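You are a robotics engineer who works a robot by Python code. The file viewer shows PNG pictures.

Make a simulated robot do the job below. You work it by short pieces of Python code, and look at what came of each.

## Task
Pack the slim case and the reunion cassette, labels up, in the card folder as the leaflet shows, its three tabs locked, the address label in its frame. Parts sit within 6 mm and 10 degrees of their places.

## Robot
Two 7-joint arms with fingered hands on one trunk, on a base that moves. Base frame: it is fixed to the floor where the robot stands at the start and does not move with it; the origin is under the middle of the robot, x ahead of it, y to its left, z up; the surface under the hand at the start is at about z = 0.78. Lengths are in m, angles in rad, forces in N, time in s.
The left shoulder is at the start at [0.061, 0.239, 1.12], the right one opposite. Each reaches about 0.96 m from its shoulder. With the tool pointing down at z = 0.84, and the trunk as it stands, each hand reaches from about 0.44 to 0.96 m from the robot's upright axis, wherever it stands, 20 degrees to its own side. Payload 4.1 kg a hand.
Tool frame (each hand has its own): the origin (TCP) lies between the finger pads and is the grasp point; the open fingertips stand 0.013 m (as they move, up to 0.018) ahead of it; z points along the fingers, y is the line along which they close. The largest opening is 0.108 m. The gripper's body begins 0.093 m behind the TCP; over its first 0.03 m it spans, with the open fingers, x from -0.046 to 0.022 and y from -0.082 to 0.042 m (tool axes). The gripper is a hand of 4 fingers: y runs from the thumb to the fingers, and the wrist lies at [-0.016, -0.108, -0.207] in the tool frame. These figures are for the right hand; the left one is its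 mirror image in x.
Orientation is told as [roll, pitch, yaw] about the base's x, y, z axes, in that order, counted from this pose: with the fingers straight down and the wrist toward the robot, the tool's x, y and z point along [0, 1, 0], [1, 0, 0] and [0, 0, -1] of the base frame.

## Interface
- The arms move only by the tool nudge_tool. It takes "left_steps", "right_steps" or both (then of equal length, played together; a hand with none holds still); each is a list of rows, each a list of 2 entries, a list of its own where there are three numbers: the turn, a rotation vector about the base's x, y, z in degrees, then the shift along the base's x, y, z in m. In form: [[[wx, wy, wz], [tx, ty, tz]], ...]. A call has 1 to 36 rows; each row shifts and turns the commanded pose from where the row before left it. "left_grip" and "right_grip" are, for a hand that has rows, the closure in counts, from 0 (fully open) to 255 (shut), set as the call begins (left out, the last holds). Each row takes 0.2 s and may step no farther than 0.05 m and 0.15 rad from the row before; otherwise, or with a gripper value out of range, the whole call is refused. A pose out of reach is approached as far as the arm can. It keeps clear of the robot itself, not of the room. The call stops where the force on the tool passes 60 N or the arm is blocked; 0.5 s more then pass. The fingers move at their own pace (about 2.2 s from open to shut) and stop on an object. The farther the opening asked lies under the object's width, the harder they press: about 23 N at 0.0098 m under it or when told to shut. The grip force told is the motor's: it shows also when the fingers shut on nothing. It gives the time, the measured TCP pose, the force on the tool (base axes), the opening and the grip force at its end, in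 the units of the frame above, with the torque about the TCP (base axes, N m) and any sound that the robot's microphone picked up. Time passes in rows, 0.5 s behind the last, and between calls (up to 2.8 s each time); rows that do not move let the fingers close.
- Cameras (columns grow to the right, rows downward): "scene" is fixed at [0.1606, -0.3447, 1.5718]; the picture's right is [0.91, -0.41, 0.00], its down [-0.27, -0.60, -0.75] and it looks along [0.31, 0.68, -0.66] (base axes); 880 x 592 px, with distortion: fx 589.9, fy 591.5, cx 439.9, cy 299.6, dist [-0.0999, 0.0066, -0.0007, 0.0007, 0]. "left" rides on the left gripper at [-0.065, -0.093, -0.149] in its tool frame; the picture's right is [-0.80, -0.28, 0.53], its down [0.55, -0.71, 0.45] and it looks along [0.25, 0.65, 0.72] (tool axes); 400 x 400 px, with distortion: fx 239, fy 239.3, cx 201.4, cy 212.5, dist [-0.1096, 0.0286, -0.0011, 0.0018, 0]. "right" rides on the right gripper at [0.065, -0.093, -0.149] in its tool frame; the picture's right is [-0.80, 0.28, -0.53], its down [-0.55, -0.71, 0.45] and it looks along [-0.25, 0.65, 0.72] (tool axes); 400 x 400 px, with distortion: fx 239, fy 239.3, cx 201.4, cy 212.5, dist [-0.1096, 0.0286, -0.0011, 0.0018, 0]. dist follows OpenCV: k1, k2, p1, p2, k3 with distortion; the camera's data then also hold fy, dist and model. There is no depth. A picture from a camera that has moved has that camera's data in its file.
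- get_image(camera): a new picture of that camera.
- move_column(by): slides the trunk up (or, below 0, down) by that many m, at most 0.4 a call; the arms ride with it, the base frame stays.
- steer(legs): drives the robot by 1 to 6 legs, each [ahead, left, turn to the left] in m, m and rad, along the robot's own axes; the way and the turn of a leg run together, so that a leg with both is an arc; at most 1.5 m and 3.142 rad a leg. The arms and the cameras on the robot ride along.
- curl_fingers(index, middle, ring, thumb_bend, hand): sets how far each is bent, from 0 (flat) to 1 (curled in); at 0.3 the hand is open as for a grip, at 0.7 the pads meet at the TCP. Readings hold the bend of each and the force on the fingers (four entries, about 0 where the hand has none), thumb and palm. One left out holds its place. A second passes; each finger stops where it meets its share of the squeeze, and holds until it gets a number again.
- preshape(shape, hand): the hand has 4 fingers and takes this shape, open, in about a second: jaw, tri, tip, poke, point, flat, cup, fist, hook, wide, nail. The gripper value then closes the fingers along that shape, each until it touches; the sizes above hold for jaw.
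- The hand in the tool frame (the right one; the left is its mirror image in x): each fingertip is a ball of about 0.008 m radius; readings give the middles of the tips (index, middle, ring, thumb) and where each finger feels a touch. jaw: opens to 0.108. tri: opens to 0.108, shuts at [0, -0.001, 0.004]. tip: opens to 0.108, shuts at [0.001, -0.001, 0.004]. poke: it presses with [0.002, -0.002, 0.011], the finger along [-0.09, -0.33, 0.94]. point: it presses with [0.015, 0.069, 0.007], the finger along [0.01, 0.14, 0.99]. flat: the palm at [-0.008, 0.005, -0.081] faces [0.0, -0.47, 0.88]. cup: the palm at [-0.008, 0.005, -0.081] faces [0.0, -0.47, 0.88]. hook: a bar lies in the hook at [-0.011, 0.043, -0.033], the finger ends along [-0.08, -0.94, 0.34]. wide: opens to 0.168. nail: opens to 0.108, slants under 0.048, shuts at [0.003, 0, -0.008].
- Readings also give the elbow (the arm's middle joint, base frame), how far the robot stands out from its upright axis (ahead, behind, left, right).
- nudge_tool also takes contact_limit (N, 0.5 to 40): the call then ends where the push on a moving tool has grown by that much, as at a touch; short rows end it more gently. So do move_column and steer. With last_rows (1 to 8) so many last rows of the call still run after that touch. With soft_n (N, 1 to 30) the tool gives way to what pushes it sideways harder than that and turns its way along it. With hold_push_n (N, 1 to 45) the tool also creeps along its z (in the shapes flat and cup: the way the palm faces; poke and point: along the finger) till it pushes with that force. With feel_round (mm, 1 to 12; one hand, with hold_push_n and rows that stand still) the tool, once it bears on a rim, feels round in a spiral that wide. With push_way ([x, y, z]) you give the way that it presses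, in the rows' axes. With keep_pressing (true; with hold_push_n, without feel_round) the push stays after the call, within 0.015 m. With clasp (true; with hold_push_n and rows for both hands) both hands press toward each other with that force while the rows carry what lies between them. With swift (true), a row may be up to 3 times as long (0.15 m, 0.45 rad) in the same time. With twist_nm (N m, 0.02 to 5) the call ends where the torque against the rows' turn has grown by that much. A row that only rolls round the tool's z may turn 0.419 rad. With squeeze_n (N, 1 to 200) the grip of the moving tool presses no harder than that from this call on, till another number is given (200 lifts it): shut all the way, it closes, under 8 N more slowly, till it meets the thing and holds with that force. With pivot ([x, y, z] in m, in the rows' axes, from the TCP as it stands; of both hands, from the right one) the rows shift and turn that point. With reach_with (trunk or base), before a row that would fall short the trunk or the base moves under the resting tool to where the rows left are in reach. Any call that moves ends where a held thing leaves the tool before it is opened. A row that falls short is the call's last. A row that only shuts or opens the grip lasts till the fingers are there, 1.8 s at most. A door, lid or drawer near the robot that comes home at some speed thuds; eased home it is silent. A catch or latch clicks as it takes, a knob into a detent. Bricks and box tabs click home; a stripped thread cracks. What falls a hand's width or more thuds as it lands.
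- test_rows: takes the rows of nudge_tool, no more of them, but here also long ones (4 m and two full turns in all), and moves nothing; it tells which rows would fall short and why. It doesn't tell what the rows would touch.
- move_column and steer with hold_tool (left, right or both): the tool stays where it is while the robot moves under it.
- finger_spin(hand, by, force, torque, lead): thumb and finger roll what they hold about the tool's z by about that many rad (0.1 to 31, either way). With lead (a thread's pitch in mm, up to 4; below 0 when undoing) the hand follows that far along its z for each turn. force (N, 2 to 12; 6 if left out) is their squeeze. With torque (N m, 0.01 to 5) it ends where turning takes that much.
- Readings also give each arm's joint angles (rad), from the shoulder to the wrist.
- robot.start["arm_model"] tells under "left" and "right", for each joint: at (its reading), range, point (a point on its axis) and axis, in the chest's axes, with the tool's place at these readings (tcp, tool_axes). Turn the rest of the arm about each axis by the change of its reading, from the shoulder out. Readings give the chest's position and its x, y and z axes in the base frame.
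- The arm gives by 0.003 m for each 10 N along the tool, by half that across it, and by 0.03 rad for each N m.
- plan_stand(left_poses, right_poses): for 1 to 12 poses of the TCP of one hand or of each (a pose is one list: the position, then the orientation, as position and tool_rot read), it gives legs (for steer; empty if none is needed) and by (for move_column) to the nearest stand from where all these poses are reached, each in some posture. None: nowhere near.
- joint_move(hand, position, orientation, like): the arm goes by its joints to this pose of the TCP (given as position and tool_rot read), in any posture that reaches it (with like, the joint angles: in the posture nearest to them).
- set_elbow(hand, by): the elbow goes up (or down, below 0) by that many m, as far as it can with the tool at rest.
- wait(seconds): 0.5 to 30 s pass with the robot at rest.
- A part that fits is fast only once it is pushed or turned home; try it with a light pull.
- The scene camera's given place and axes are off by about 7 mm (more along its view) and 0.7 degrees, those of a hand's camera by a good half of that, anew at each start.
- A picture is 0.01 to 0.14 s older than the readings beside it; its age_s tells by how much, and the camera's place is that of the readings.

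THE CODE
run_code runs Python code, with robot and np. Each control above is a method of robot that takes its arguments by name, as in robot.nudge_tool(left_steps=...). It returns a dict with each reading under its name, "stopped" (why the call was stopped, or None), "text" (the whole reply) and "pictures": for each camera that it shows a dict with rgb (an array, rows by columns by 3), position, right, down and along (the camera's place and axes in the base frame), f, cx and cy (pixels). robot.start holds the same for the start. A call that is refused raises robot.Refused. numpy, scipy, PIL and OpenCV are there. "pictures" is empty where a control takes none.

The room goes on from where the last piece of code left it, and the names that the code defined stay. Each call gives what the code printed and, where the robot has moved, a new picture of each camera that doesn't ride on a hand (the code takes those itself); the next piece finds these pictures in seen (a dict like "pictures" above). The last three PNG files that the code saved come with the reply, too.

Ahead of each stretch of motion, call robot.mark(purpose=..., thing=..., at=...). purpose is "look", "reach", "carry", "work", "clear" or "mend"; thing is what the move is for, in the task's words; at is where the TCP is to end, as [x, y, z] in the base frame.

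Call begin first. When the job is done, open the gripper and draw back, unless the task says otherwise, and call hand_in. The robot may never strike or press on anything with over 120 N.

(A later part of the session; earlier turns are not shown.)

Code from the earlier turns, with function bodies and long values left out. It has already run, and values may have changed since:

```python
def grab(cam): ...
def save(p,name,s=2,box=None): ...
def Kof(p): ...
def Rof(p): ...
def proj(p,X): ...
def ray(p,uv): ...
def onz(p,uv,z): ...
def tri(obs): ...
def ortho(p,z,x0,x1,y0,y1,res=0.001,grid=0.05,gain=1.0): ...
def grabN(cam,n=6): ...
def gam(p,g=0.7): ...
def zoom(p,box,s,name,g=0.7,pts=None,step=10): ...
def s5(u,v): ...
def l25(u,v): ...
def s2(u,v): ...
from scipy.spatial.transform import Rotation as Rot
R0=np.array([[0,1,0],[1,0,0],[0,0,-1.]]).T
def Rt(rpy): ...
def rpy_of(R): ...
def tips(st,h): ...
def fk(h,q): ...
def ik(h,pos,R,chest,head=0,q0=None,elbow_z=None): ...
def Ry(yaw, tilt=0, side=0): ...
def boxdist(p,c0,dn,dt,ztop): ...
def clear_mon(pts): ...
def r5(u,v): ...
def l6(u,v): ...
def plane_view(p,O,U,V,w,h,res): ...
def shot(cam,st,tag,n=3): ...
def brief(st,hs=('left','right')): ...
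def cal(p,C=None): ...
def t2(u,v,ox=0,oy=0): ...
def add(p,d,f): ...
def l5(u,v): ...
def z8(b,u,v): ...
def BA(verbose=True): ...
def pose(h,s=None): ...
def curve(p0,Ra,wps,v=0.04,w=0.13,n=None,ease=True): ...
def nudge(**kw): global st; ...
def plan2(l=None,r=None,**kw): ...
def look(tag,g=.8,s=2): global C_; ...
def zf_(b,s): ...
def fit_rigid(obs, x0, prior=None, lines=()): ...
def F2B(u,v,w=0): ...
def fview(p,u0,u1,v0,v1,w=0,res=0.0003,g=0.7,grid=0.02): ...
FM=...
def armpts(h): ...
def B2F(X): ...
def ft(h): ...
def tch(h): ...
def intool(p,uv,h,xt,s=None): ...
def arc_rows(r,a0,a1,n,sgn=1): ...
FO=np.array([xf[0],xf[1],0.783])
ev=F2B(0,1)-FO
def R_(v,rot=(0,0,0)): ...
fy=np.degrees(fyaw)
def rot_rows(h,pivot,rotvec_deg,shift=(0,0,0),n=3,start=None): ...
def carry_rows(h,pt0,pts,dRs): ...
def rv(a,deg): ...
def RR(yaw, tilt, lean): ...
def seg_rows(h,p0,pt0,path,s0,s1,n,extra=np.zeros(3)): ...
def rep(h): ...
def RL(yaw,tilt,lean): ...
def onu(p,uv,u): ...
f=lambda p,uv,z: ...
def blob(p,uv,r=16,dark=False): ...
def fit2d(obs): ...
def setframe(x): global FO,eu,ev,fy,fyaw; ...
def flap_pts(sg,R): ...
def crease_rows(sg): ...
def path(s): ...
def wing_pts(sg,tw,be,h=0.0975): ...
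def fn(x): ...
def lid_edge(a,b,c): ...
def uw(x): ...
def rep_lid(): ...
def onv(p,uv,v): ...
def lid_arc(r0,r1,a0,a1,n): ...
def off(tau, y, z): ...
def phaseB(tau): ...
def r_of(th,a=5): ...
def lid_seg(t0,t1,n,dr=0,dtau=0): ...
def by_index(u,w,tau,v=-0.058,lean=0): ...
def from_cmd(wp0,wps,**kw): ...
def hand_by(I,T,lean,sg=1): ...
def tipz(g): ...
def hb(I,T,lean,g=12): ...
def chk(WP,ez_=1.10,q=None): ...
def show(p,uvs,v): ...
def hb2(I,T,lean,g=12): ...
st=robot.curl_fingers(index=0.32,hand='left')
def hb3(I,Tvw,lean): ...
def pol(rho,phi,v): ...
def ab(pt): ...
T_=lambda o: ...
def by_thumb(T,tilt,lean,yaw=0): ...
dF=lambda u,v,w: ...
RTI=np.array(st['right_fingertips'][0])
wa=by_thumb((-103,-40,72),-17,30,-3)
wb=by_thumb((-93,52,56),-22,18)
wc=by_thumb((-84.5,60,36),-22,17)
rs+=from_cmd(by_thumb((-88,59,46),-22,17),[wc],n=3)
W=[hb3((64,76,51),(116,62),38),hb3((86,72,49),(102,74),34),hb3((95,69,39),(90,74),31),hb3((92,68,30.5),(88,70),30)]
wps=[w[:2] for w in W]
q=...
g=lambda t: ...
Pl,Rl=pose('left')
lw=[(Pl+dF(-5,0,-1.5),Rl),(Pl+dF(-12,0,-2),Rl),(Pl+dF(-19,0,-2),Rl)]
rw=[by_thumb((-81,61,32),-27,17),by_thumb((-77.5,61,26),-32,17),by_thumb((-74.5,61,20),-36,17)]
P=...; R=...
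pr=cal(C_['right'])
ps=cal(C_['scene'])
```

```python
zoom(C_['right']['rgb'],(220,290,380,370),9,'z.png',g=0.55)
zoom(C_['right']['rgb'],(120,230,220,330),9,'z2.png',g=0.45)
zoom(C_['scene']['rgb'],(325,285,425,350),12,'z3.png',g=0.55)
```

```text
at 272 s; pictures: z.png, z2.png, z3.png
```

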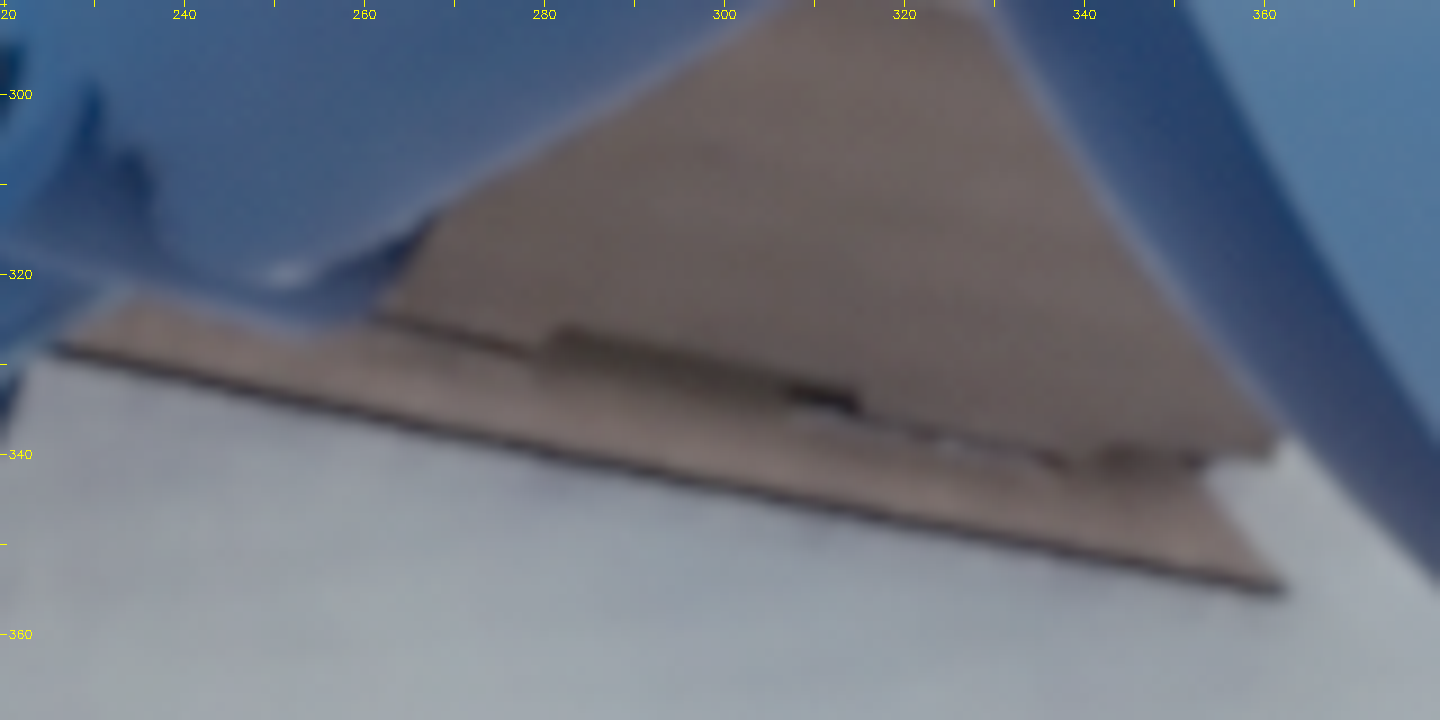

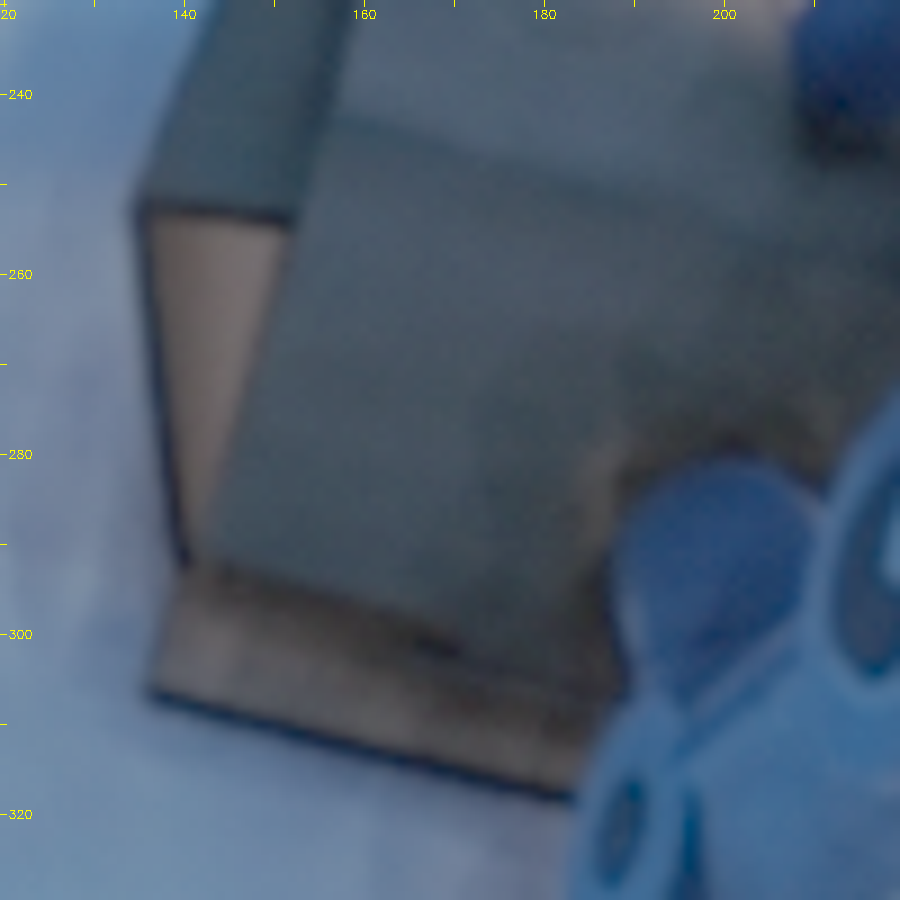

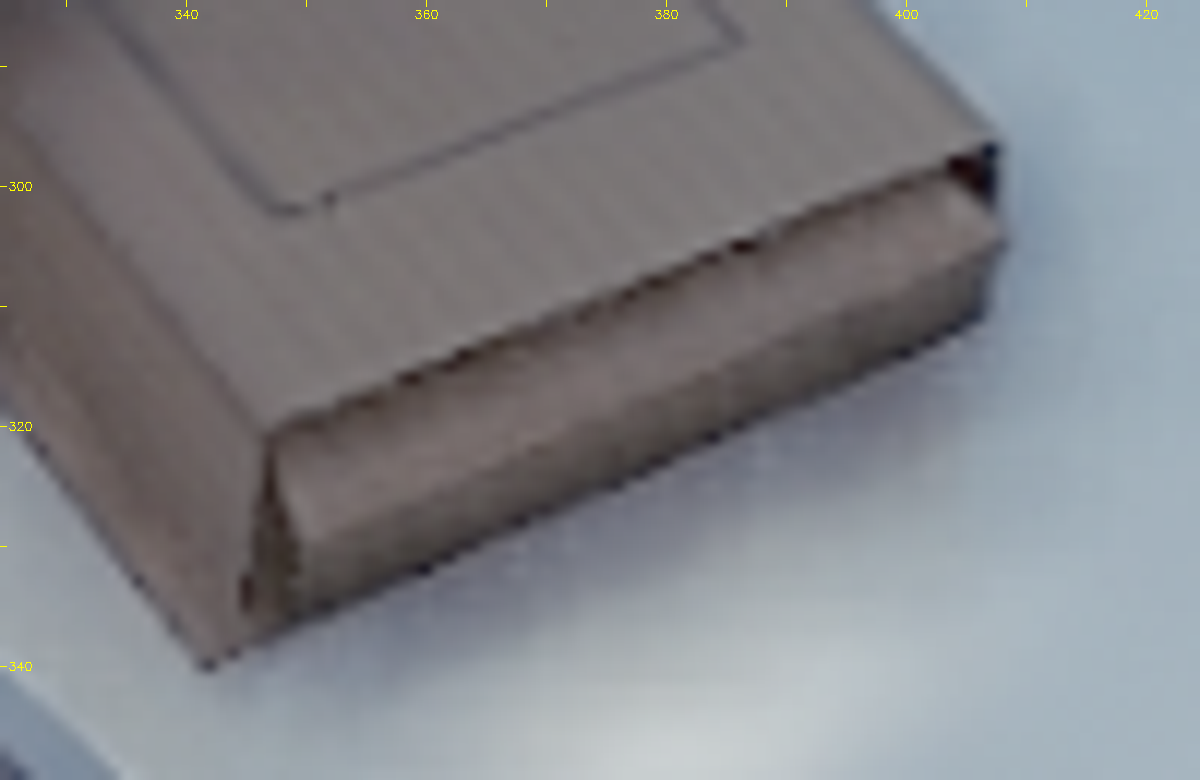

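```python
obs=[(C_['right'],FM['frL'],(136.3,306)),(C_['right'],FM['frR'],(362.3,355)),(C_['right'],FM['sR1'],(307,334.8)),(C_['right'],FM['sL1'],(165.5,302)),(C_['scene'],FM['frR'],(341.7,340)),(C_['scene'],FM['backR'],(406.3,310.7))]
x,r=fit2d(obs); print(x,r,FO,fy); setframe(x); print(ft('left'),tch('left'),ft('right'),tch('right'))
print('lip R',T_([(pr,(361,340.7)),(ps,(344.7,335.5))]),onv(pr,[(361,340.7)],-0.0975),onv(ps,[(344.7,335.5),(346.7,320.3),(407.7,296.5)],-0.0975))
print('lip L',onv(pr,[(142.7,291.5),(156.5,242)],0.0975))
print('tab R',onv(pr,[(315,335.3)],-0.0465),'tab M',onv(pr,[(279,329)],-0.0155))
print('wall L top',onu(pr,[(135,252.3),(140.3,292)],-0.0645),'wall R top',onu(ps,[(349.3,330)],-0.0645))
```

```text
[0.3677028  0.55337072 9.79086558] [ 1.4  0.4 -1.9 -0.1 -0.7 -0.1  0.1  0.1 -1.4  0.9 -1.5  1.7] [0.36735051 0.55381945 0.783     ] 10.211469277813942
[[82.3, 61.0, 30.2], [38.6, 109.4, 92.9], [37.7, 130.0, 94.0], [-31.2, 86.9, 68.2]] [[75.9, 62.0, 33.0], None, None, None] [[-31.7, 53.8, 49.9], [-80.7, 40.1, 63.2], [-89.6, 20.3, 63.1], [-74.9, 60.2, 20.6]] [[-29.7, 50.8, 40.7], None, None, [-65.4, 56.6, 16.0]]
lip R (array([-69.4, -98.4,   8.3]), np.float64(1.4)) [[-71.2 -97.5   8.3]] [[-68.3 -97.5   8.3]
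 [-60.  -97.5  43.4]
 [ 72.6 -97.5  37.4]]
lip L [[-88.4  97.5  19.7]
 [-49.5  97.5  35.7]]
tab R [[-73.8 -46.5   6.2]] tab M [[-70.2 -15.5   2.1]]
wall L top [[-64.5 109.7  30.8]
 [-64.5  97.8   0.5]] wall R top [[ -64.5 -114.8   34.9]]
at 272 s; pictures: none, as the robot has not moved
```

```python
Pr,Rr=pose('right')
robot.mark(purpose='work',thing='three tabs of the card folder',at=(Pr+dF(1,0,-9)).tolist())
nudge(right_steps=[R_(dF(0.8,0,-1.5)),R_(dF(0.2,0,-2)),R_(dF(0,0,-2)),R_(dF(0,0,-2)),R_(dF(0,0,-1.5))],contact_limit=16); rep('left'); rep('right'); print([ (k,v) for k,v in st.items() if 'sound' in k or 'hear' in k]); print(st['text'][:200]); print([l for l in st['text'].split('\n') if 'click' in l or 'sound' in l])
look('b')
pr=cal(C_['right']); pl=cal(C_['left']); ps=cal(C_['scene'])
zoom(C_['right']['rgb'],(120,230,380,370),6,'z.png',g=0.5)
zoom(C_['scene']['rgb'],(325,285,425,350),12,'z3.png',g=0.55)
```

```text
273.7 None [-30.   21.8   2.9] F [ 2.7 -0.1 -1.7] ff [2.4, 0.0, 0.0, 0.0, 0.2, 0.0] 
   tips [80.9, 60.6, 31.0] [-32.6, 86.2, 69.3] touch [[74.8, 61.2, 33.6], None, None, None]
273.7 None [ 20.5 -34.7  -1.2] F [-5.1 -1.9 14.2] ff [11.7, 0.0, 0.1, 0.0, 3.8, 0.1] 
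   tips [-33.8, 54.9, 47.5] [-76.0, 60.8, 18.2] touch [[-31.2, 52.6, 38.3], None, None, [-66.7, 56.8, 13.0]]
[]
t: 273.7
left_position: [0.3754, 0.6319, 0.8361]
left_tool_rot: [-0.523, 0.38, 0.051]
left_contact_force: [2.7, -0.1, -1.7]
left_moment: [0.01, 0.02, 0.03]
left_grip_width: 0.1064
left_finger_force: 1
[]
at 274 s; pictures: scene, hands.png, z.png, z3.png
```

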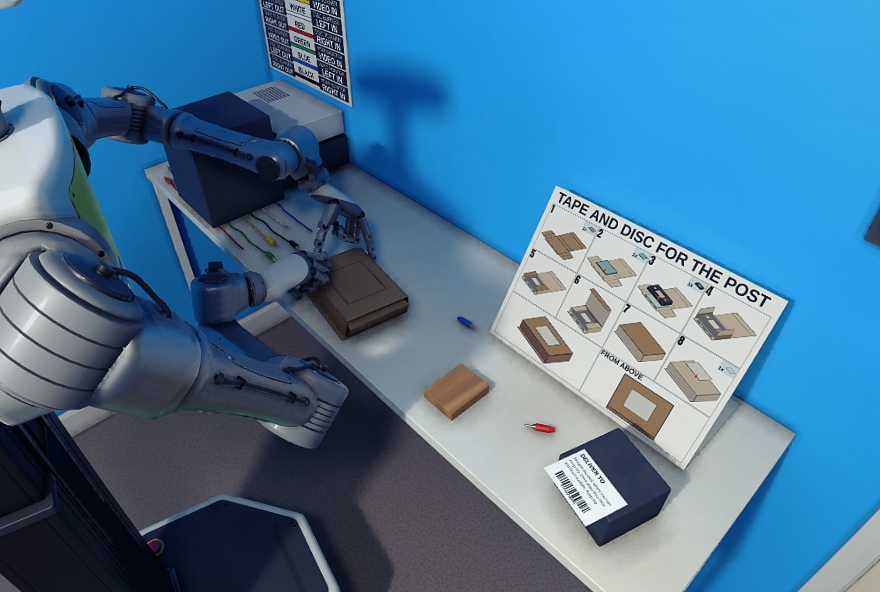

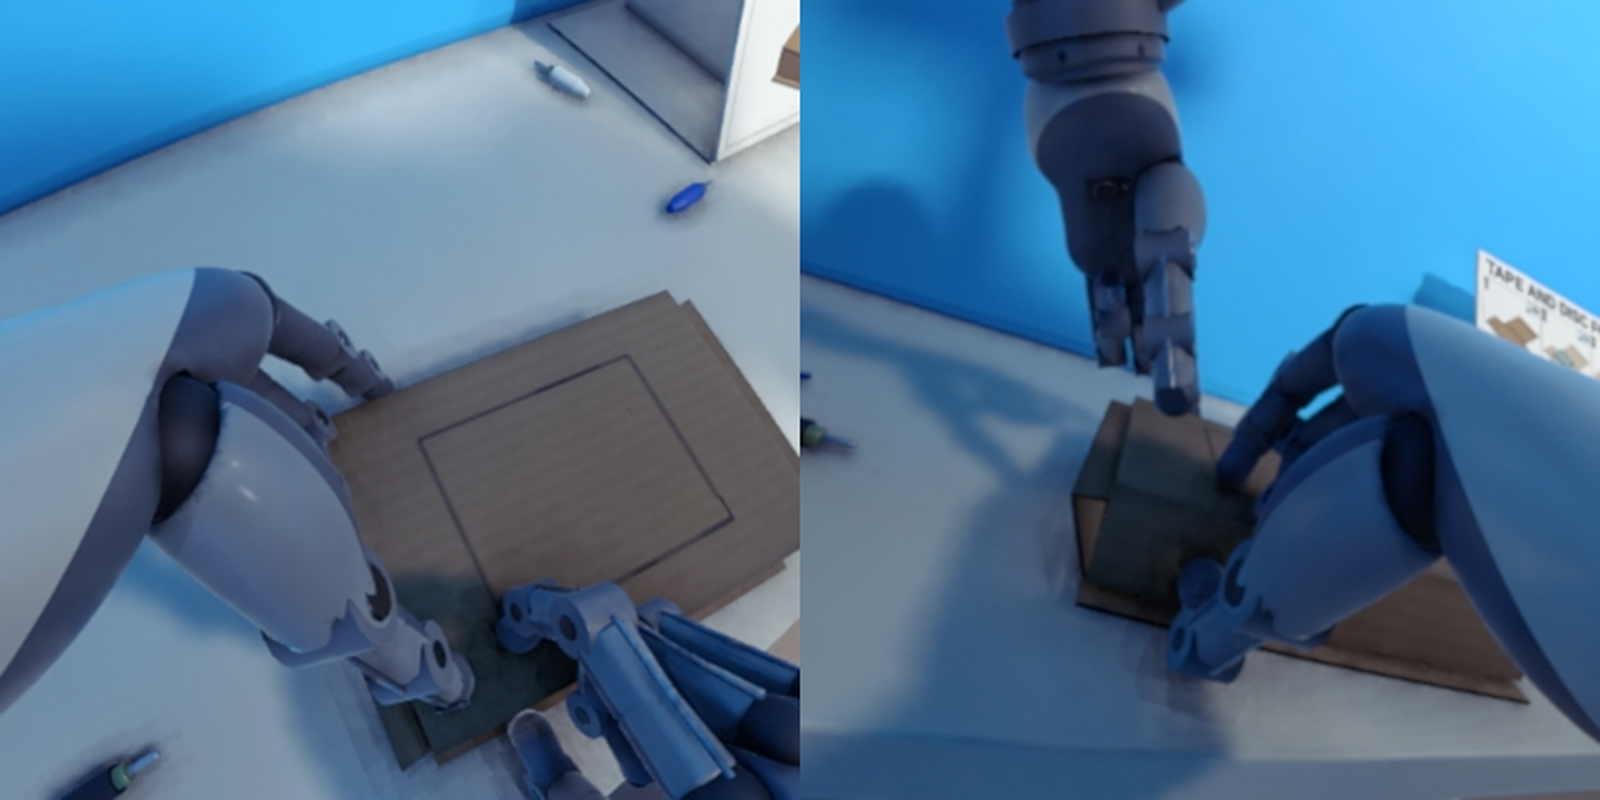

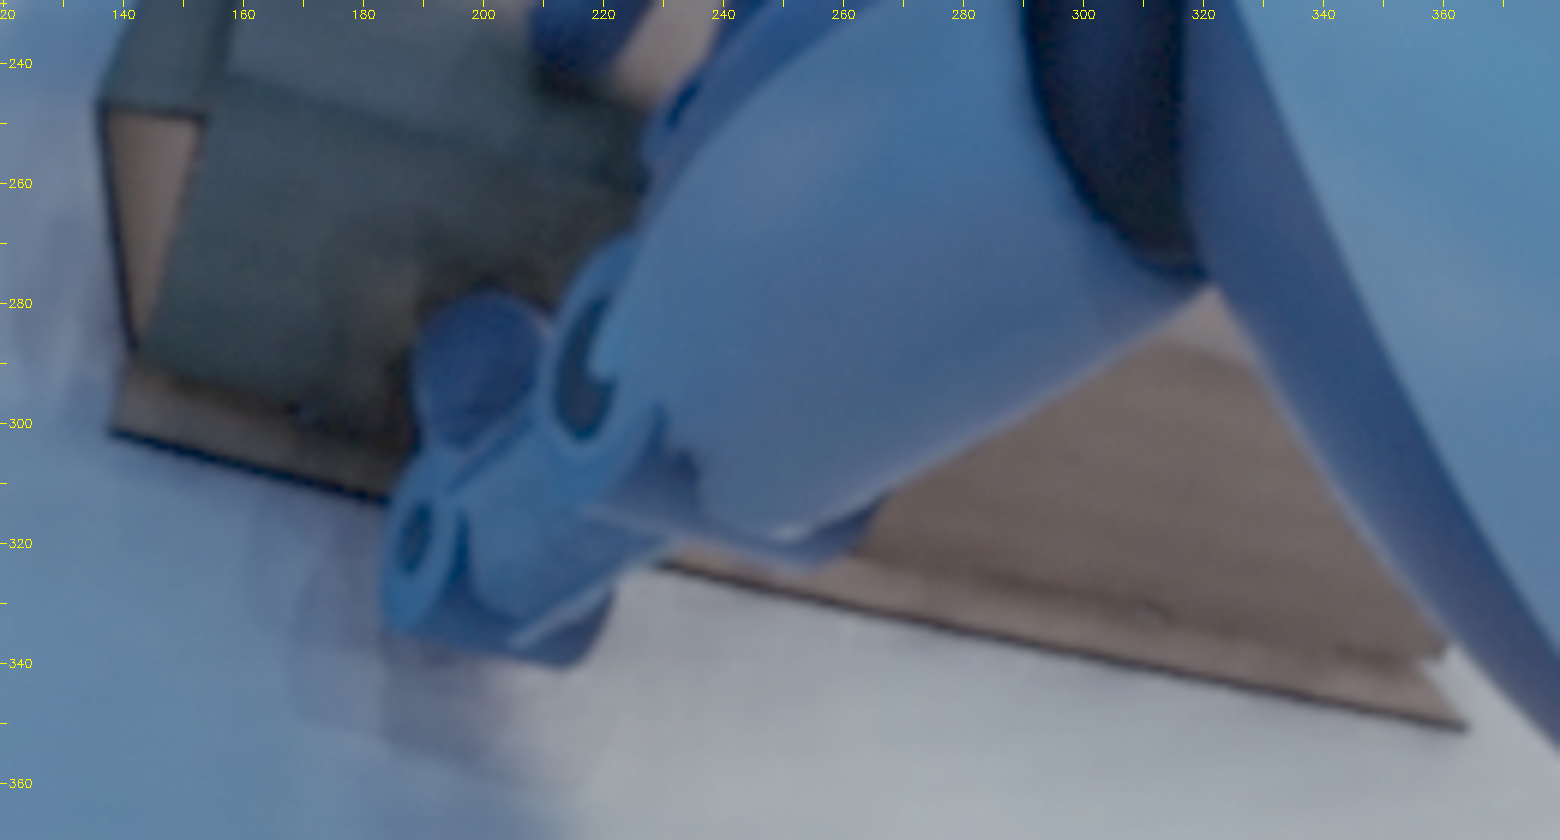

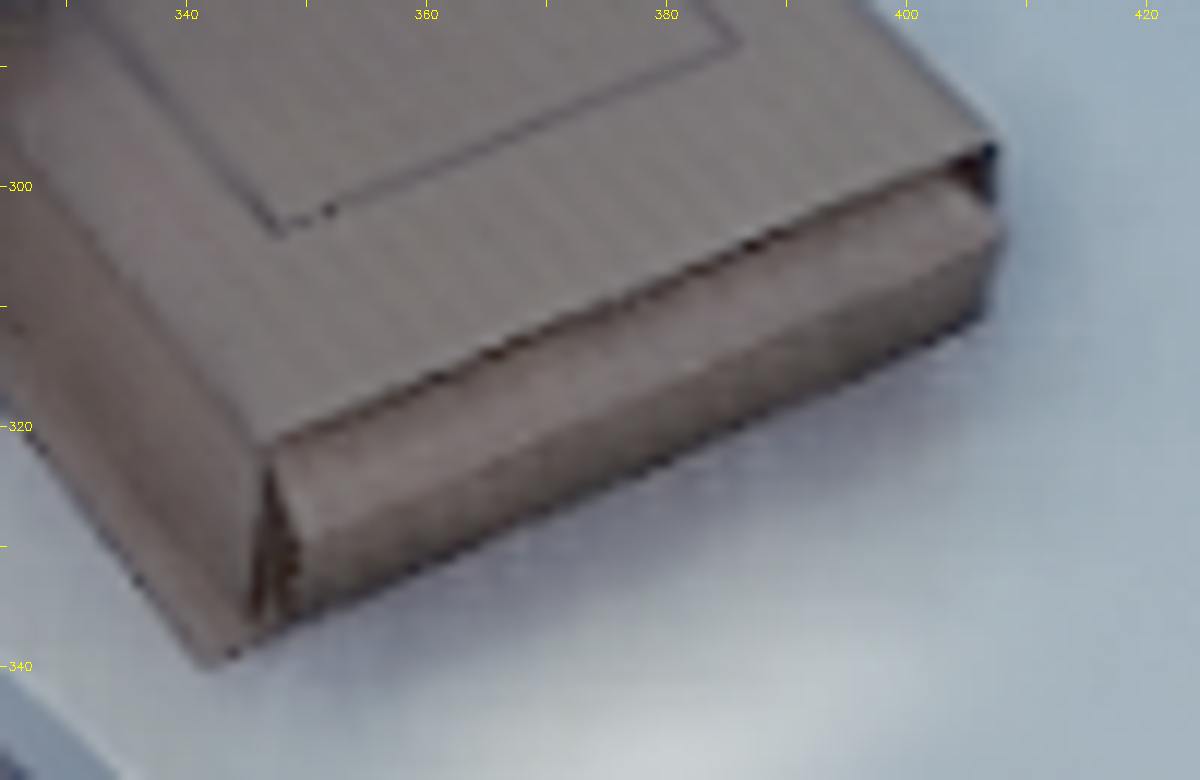

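```python
def avg(cam,n=6):
    ims=[robot.get_image(camera=cam) for _ in range(n)]
    out=[]
    for r in ims:
        p=r['pictures'][cam] if 'pictures' in r else r
        out.append(p['rgb'].astype(float))
    return np.mean(out,0)
def zoomc(rgb,box,s,name,pts=None,lo=1,hi=99):
    x0,y0,x1,y1=box; c=rgb[y0:y1,x0:x1].astype(float); a,b=np.percentile(c,lo),np.percentile(c,hi)
    r=np.clip((rgb.astype(float)-a)/(b-a),0,1)*255
    zoom(r.astype(np.uint8),box,s,name,g=0.8,pts=pts)
im=avg('right'); ims=avg('scene')
Pp=lambda p,L:[proj(p,F2B(*(np.array(x)/1000)))[0] for x in L]
sl=[(-68.75,-46,0),(-68.75,-78,0),(-64.25,-46,0),(-78.5,-97,0),(-68.75,-16,0),(-68.75,78,0),(-78.5,97,0)]
print(np.round(Pp(pr,sl),1))
zoomc(im,(255,310,375,360),13,'z.png',hi=80)
zoomc(im,(130,275,200,320),16,'z2.png',hi=75)
zoomc(ims,(300,285,365,345),16,'z3.png',hi=75)
```

```text
[[311.5 333.8]
 [341.1 339.9]
 [309.  329.9]
 [364.8 352. ]
 [281.2 327.3]
 [168.8 300.5]
 [141.1 302.6]]
at 274 s; pictures: z.png, z2.png, z3.png
```

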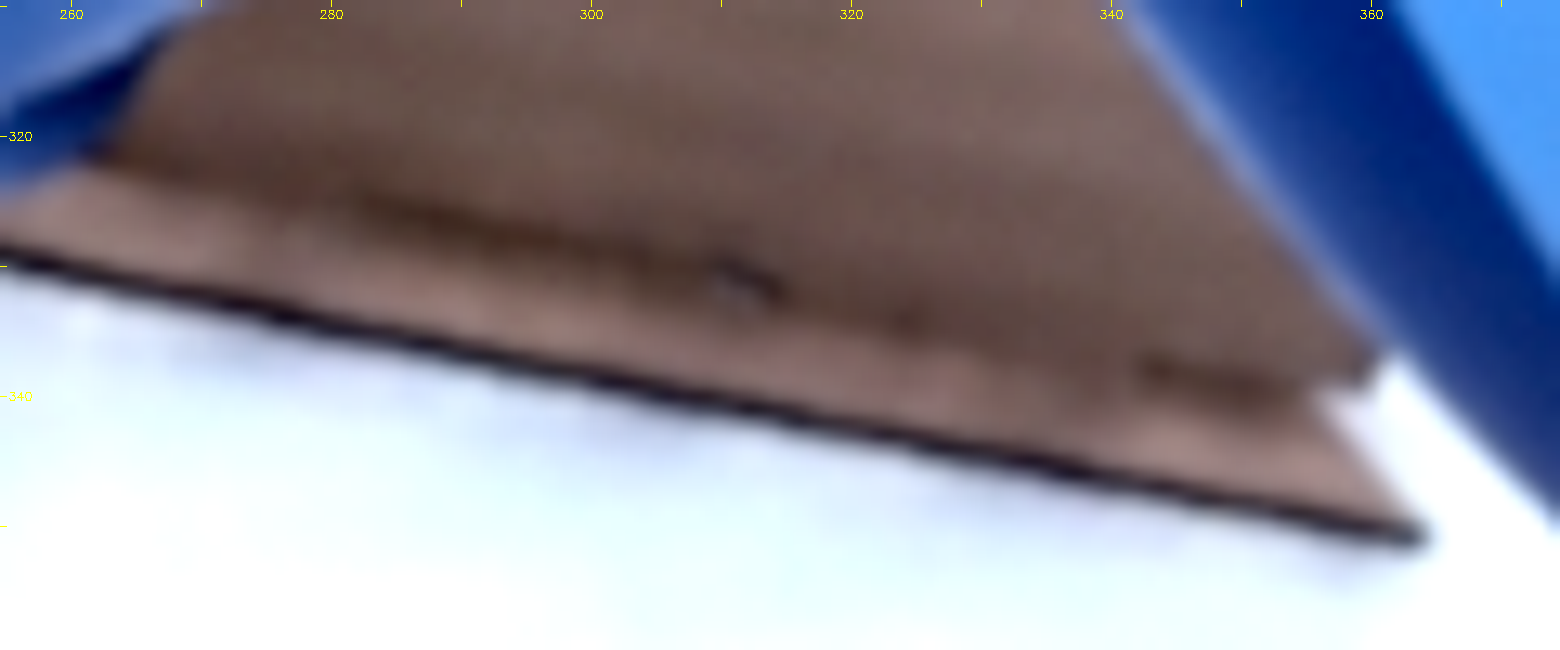

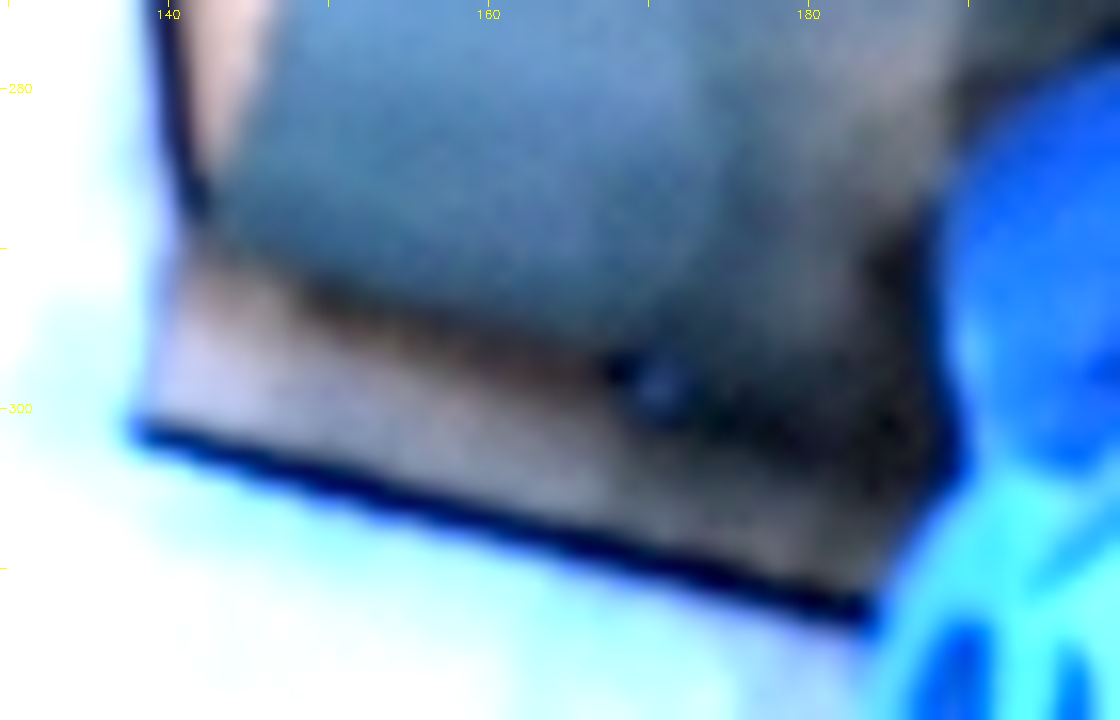

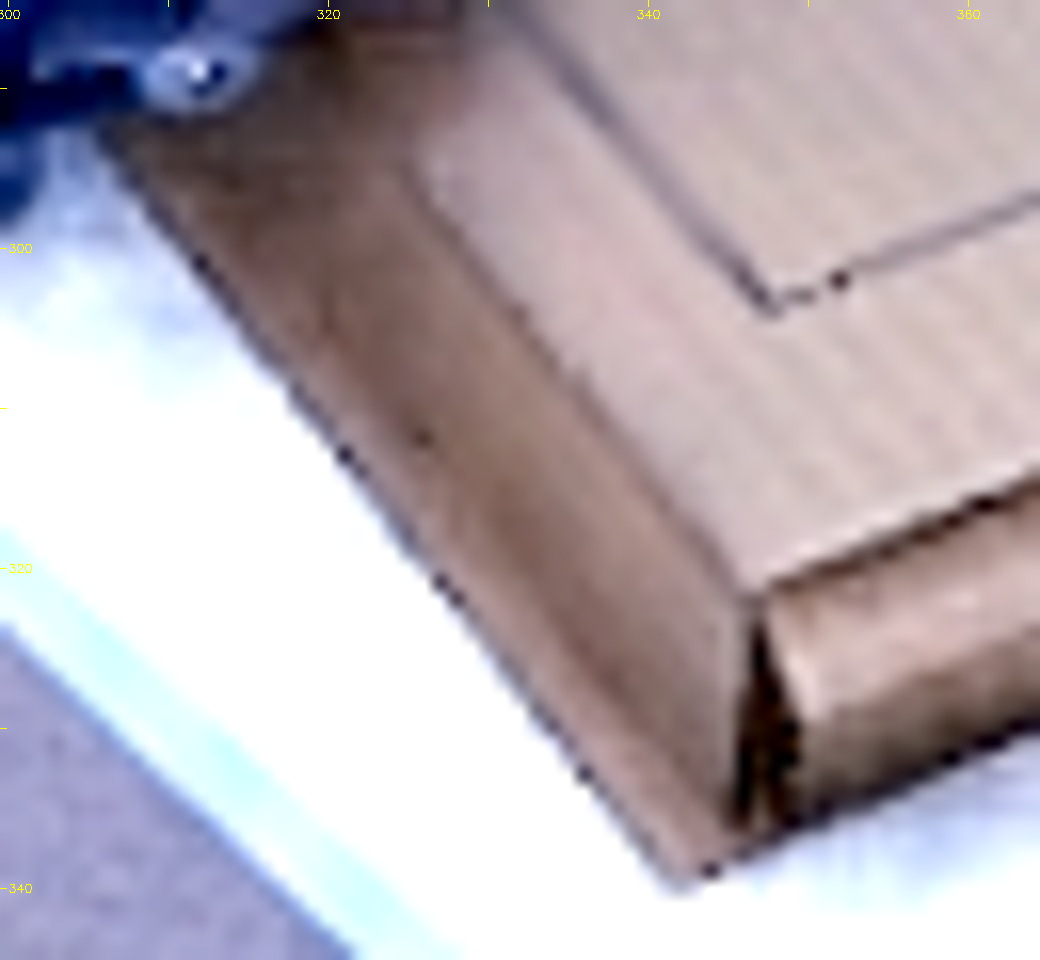

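```python
Pr,Rr=pose('right'); piv=F2B(-0.0312,0.0526,0.040)
Rw=rv(ev,-5).as_matrix(); P1=piv+Rw@(Pr-piv)+dF(1.5,0,0); R1=Rw@Rr
print((np.ravel(B2F(P1+R1@np.array(st['right_fingertips'][3])))*1000).round(1),ft('right')[3])
nudge(right_steps=from_cmd((Pr,Rr),[(P1,R1)],n=6,ease=False)); rep('left'); rep('right')
snd=lambda:[l for l in st['text'].split('\n') if 'click' in l.lower() or 'sound' in l.lower() or 'heard' in l.lower()]
print(snd(),[k for k in st.keys()][-8:])
look('b')
pr=cal(C_['right']); pl=cal(C_['left']); ps=cal(C_['scene'])
zoomc(C_['right']['rgb'],(120,220,380,370),6,'z.png',hi=85)
zoom(C_['scene']['rgb'],(325,285,425,350),12,'z3.png',g=0.55)
```

```text
[-72.4  60.8  14.4] [-76.0, 60.8, 18.2]
275.4 None [-29.9  21.6   2.9] F [ 3.2  0.2 -0.7] ff [3.3, 0.0, 0.1, 0.1, 0.1, 0.0] 
   tips [82.0, 60.7, 31.8] [-32.2, 86.5, 69.5] touch [[76.5, 62.3, 32.8], None, None, None]
275.4 None [ 21.8 -39.   -2.1] F [-6.6  0.  17.1] ff [10.3, 0.0, 0.1, 0.1, 10.1, 0.1] 
   tips [-31.7, 55.0, 47.2] [-73.6, 61.6, 13.6] touch [[-28.7, 51.6, 38.4], None, None, [-96.4, 59.3, -2.2]]
[] ['right_elbow', "right joints allow a turn about the tool's z of", 'trunk travel left (down, up)', 'robot x, y, heading', 'stands out', 'chest position', 'chest axes', 'pictures']
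at 275 s; pictures: scene, hands.png, z.png, z3.png
```

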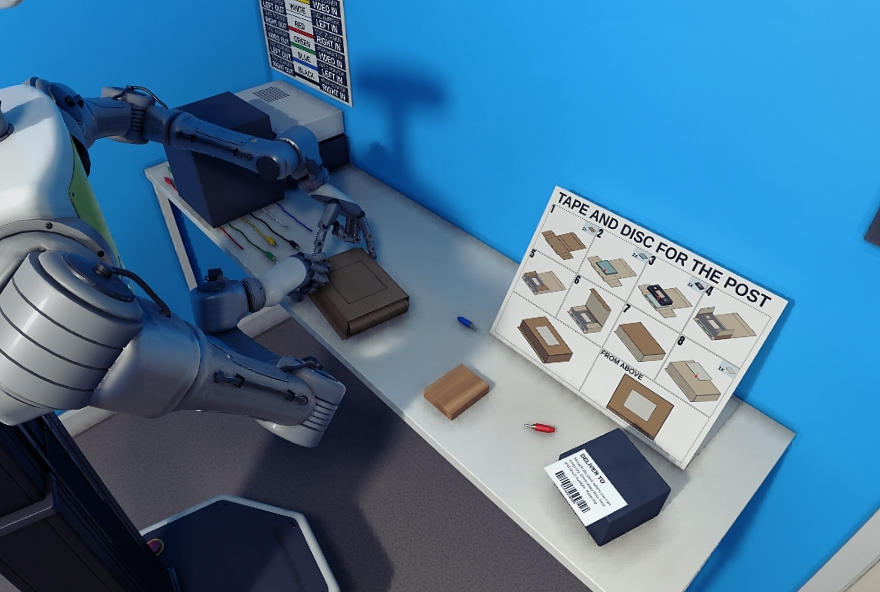

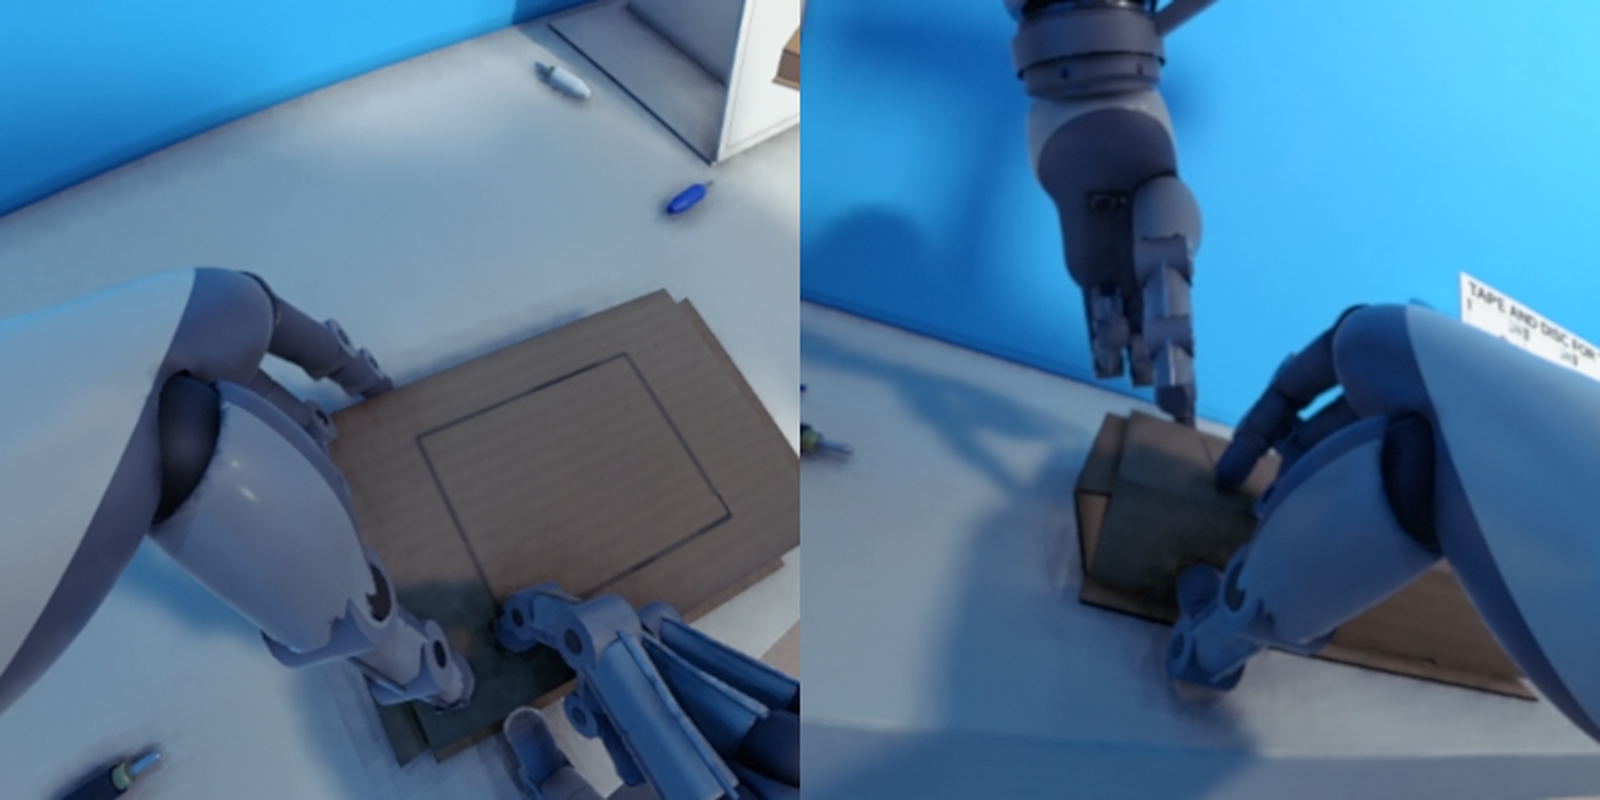

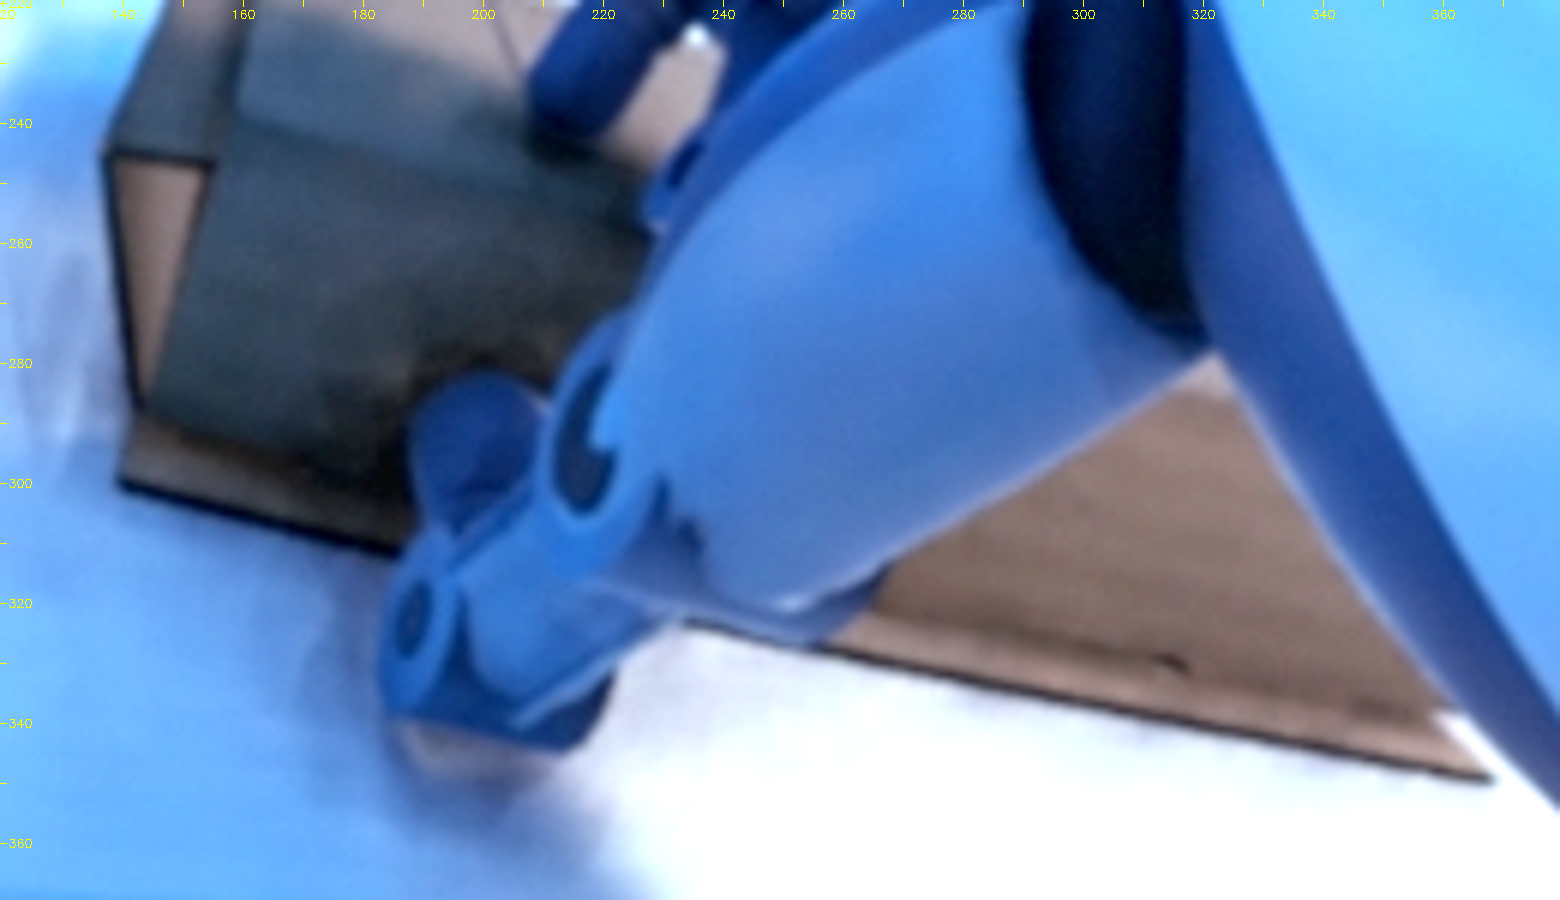

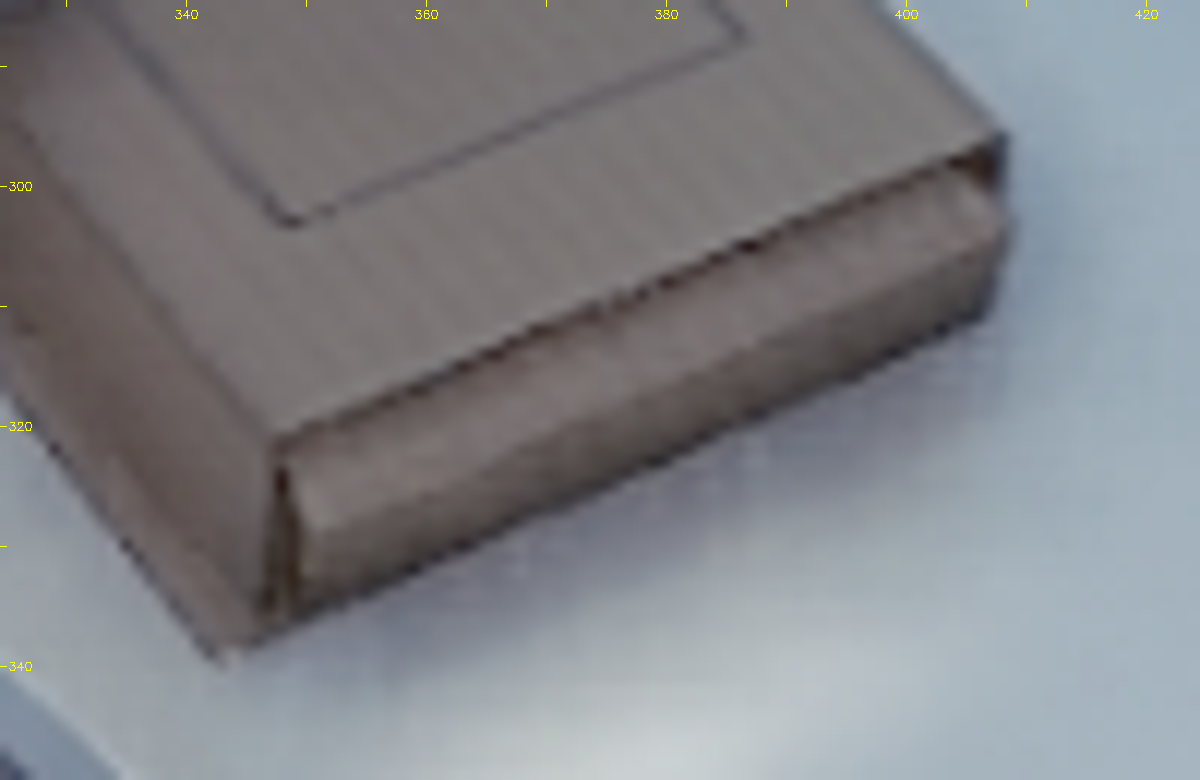

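```python
Pr,Rr=pose('right'); piv=F2B(-0.0287,0.0516,0.040)
Rw=rv(ev,4).as_matrix(); P1=piv+Rw@(Pr-piv)+dF(1.2,0,0); R1=Rw@Rr
rs=from_cmd((Pr,Rr),[(P1+dF(0,0,0.5),R1)],n=3,ease=False)+[R_(dF(0,0,-2.2))]*3
robot.mark(purpose='work',thing='three tabs of the card folder',at=(P1+dF(0,0,-2)).tolist())
nudge(right_steps=rs); rep('left'); rep('right'); print(snd())
look('b')
pr=cal(C_['right']); pl=cal(C_['left']); ps=cal(C_['scene'])
zoomc(avg('right',4),(255,305,375,360),13,'z.png',hi=80)
zoom(C_['scene']['rgb'],(325,285,425,350),12,'z3.png',g=0.55)
```

```text
277.1 None [-29.8  21.6   3. ] F [ 3.1  0.1 -0.7] ff [3.5, 0.0, 0.1, 0.0, 0.1, 0.1] 
   tips [81.9, 61.5, 30.0] [-32.6, 86.3, 69.6] touch [[76.6, 63.2, 34.0], None, None, None]
277.1 None [ 21.1 -36.1  -1.4] F [-6.4 -1.1 26.1] ff [26.6, 0.0, 0.0, 0.1, 3.0, 0.1] 
   tips [-29.7, 54.5, 46.8] [-72.4, 61.1, 13.8] touch [[-29.1, 52.7, 38.1], None, None, [-63.5, 57.1, 9.5]]
[]
at 277 s; pictures: scene, hands.png, z.png, z3.png
```

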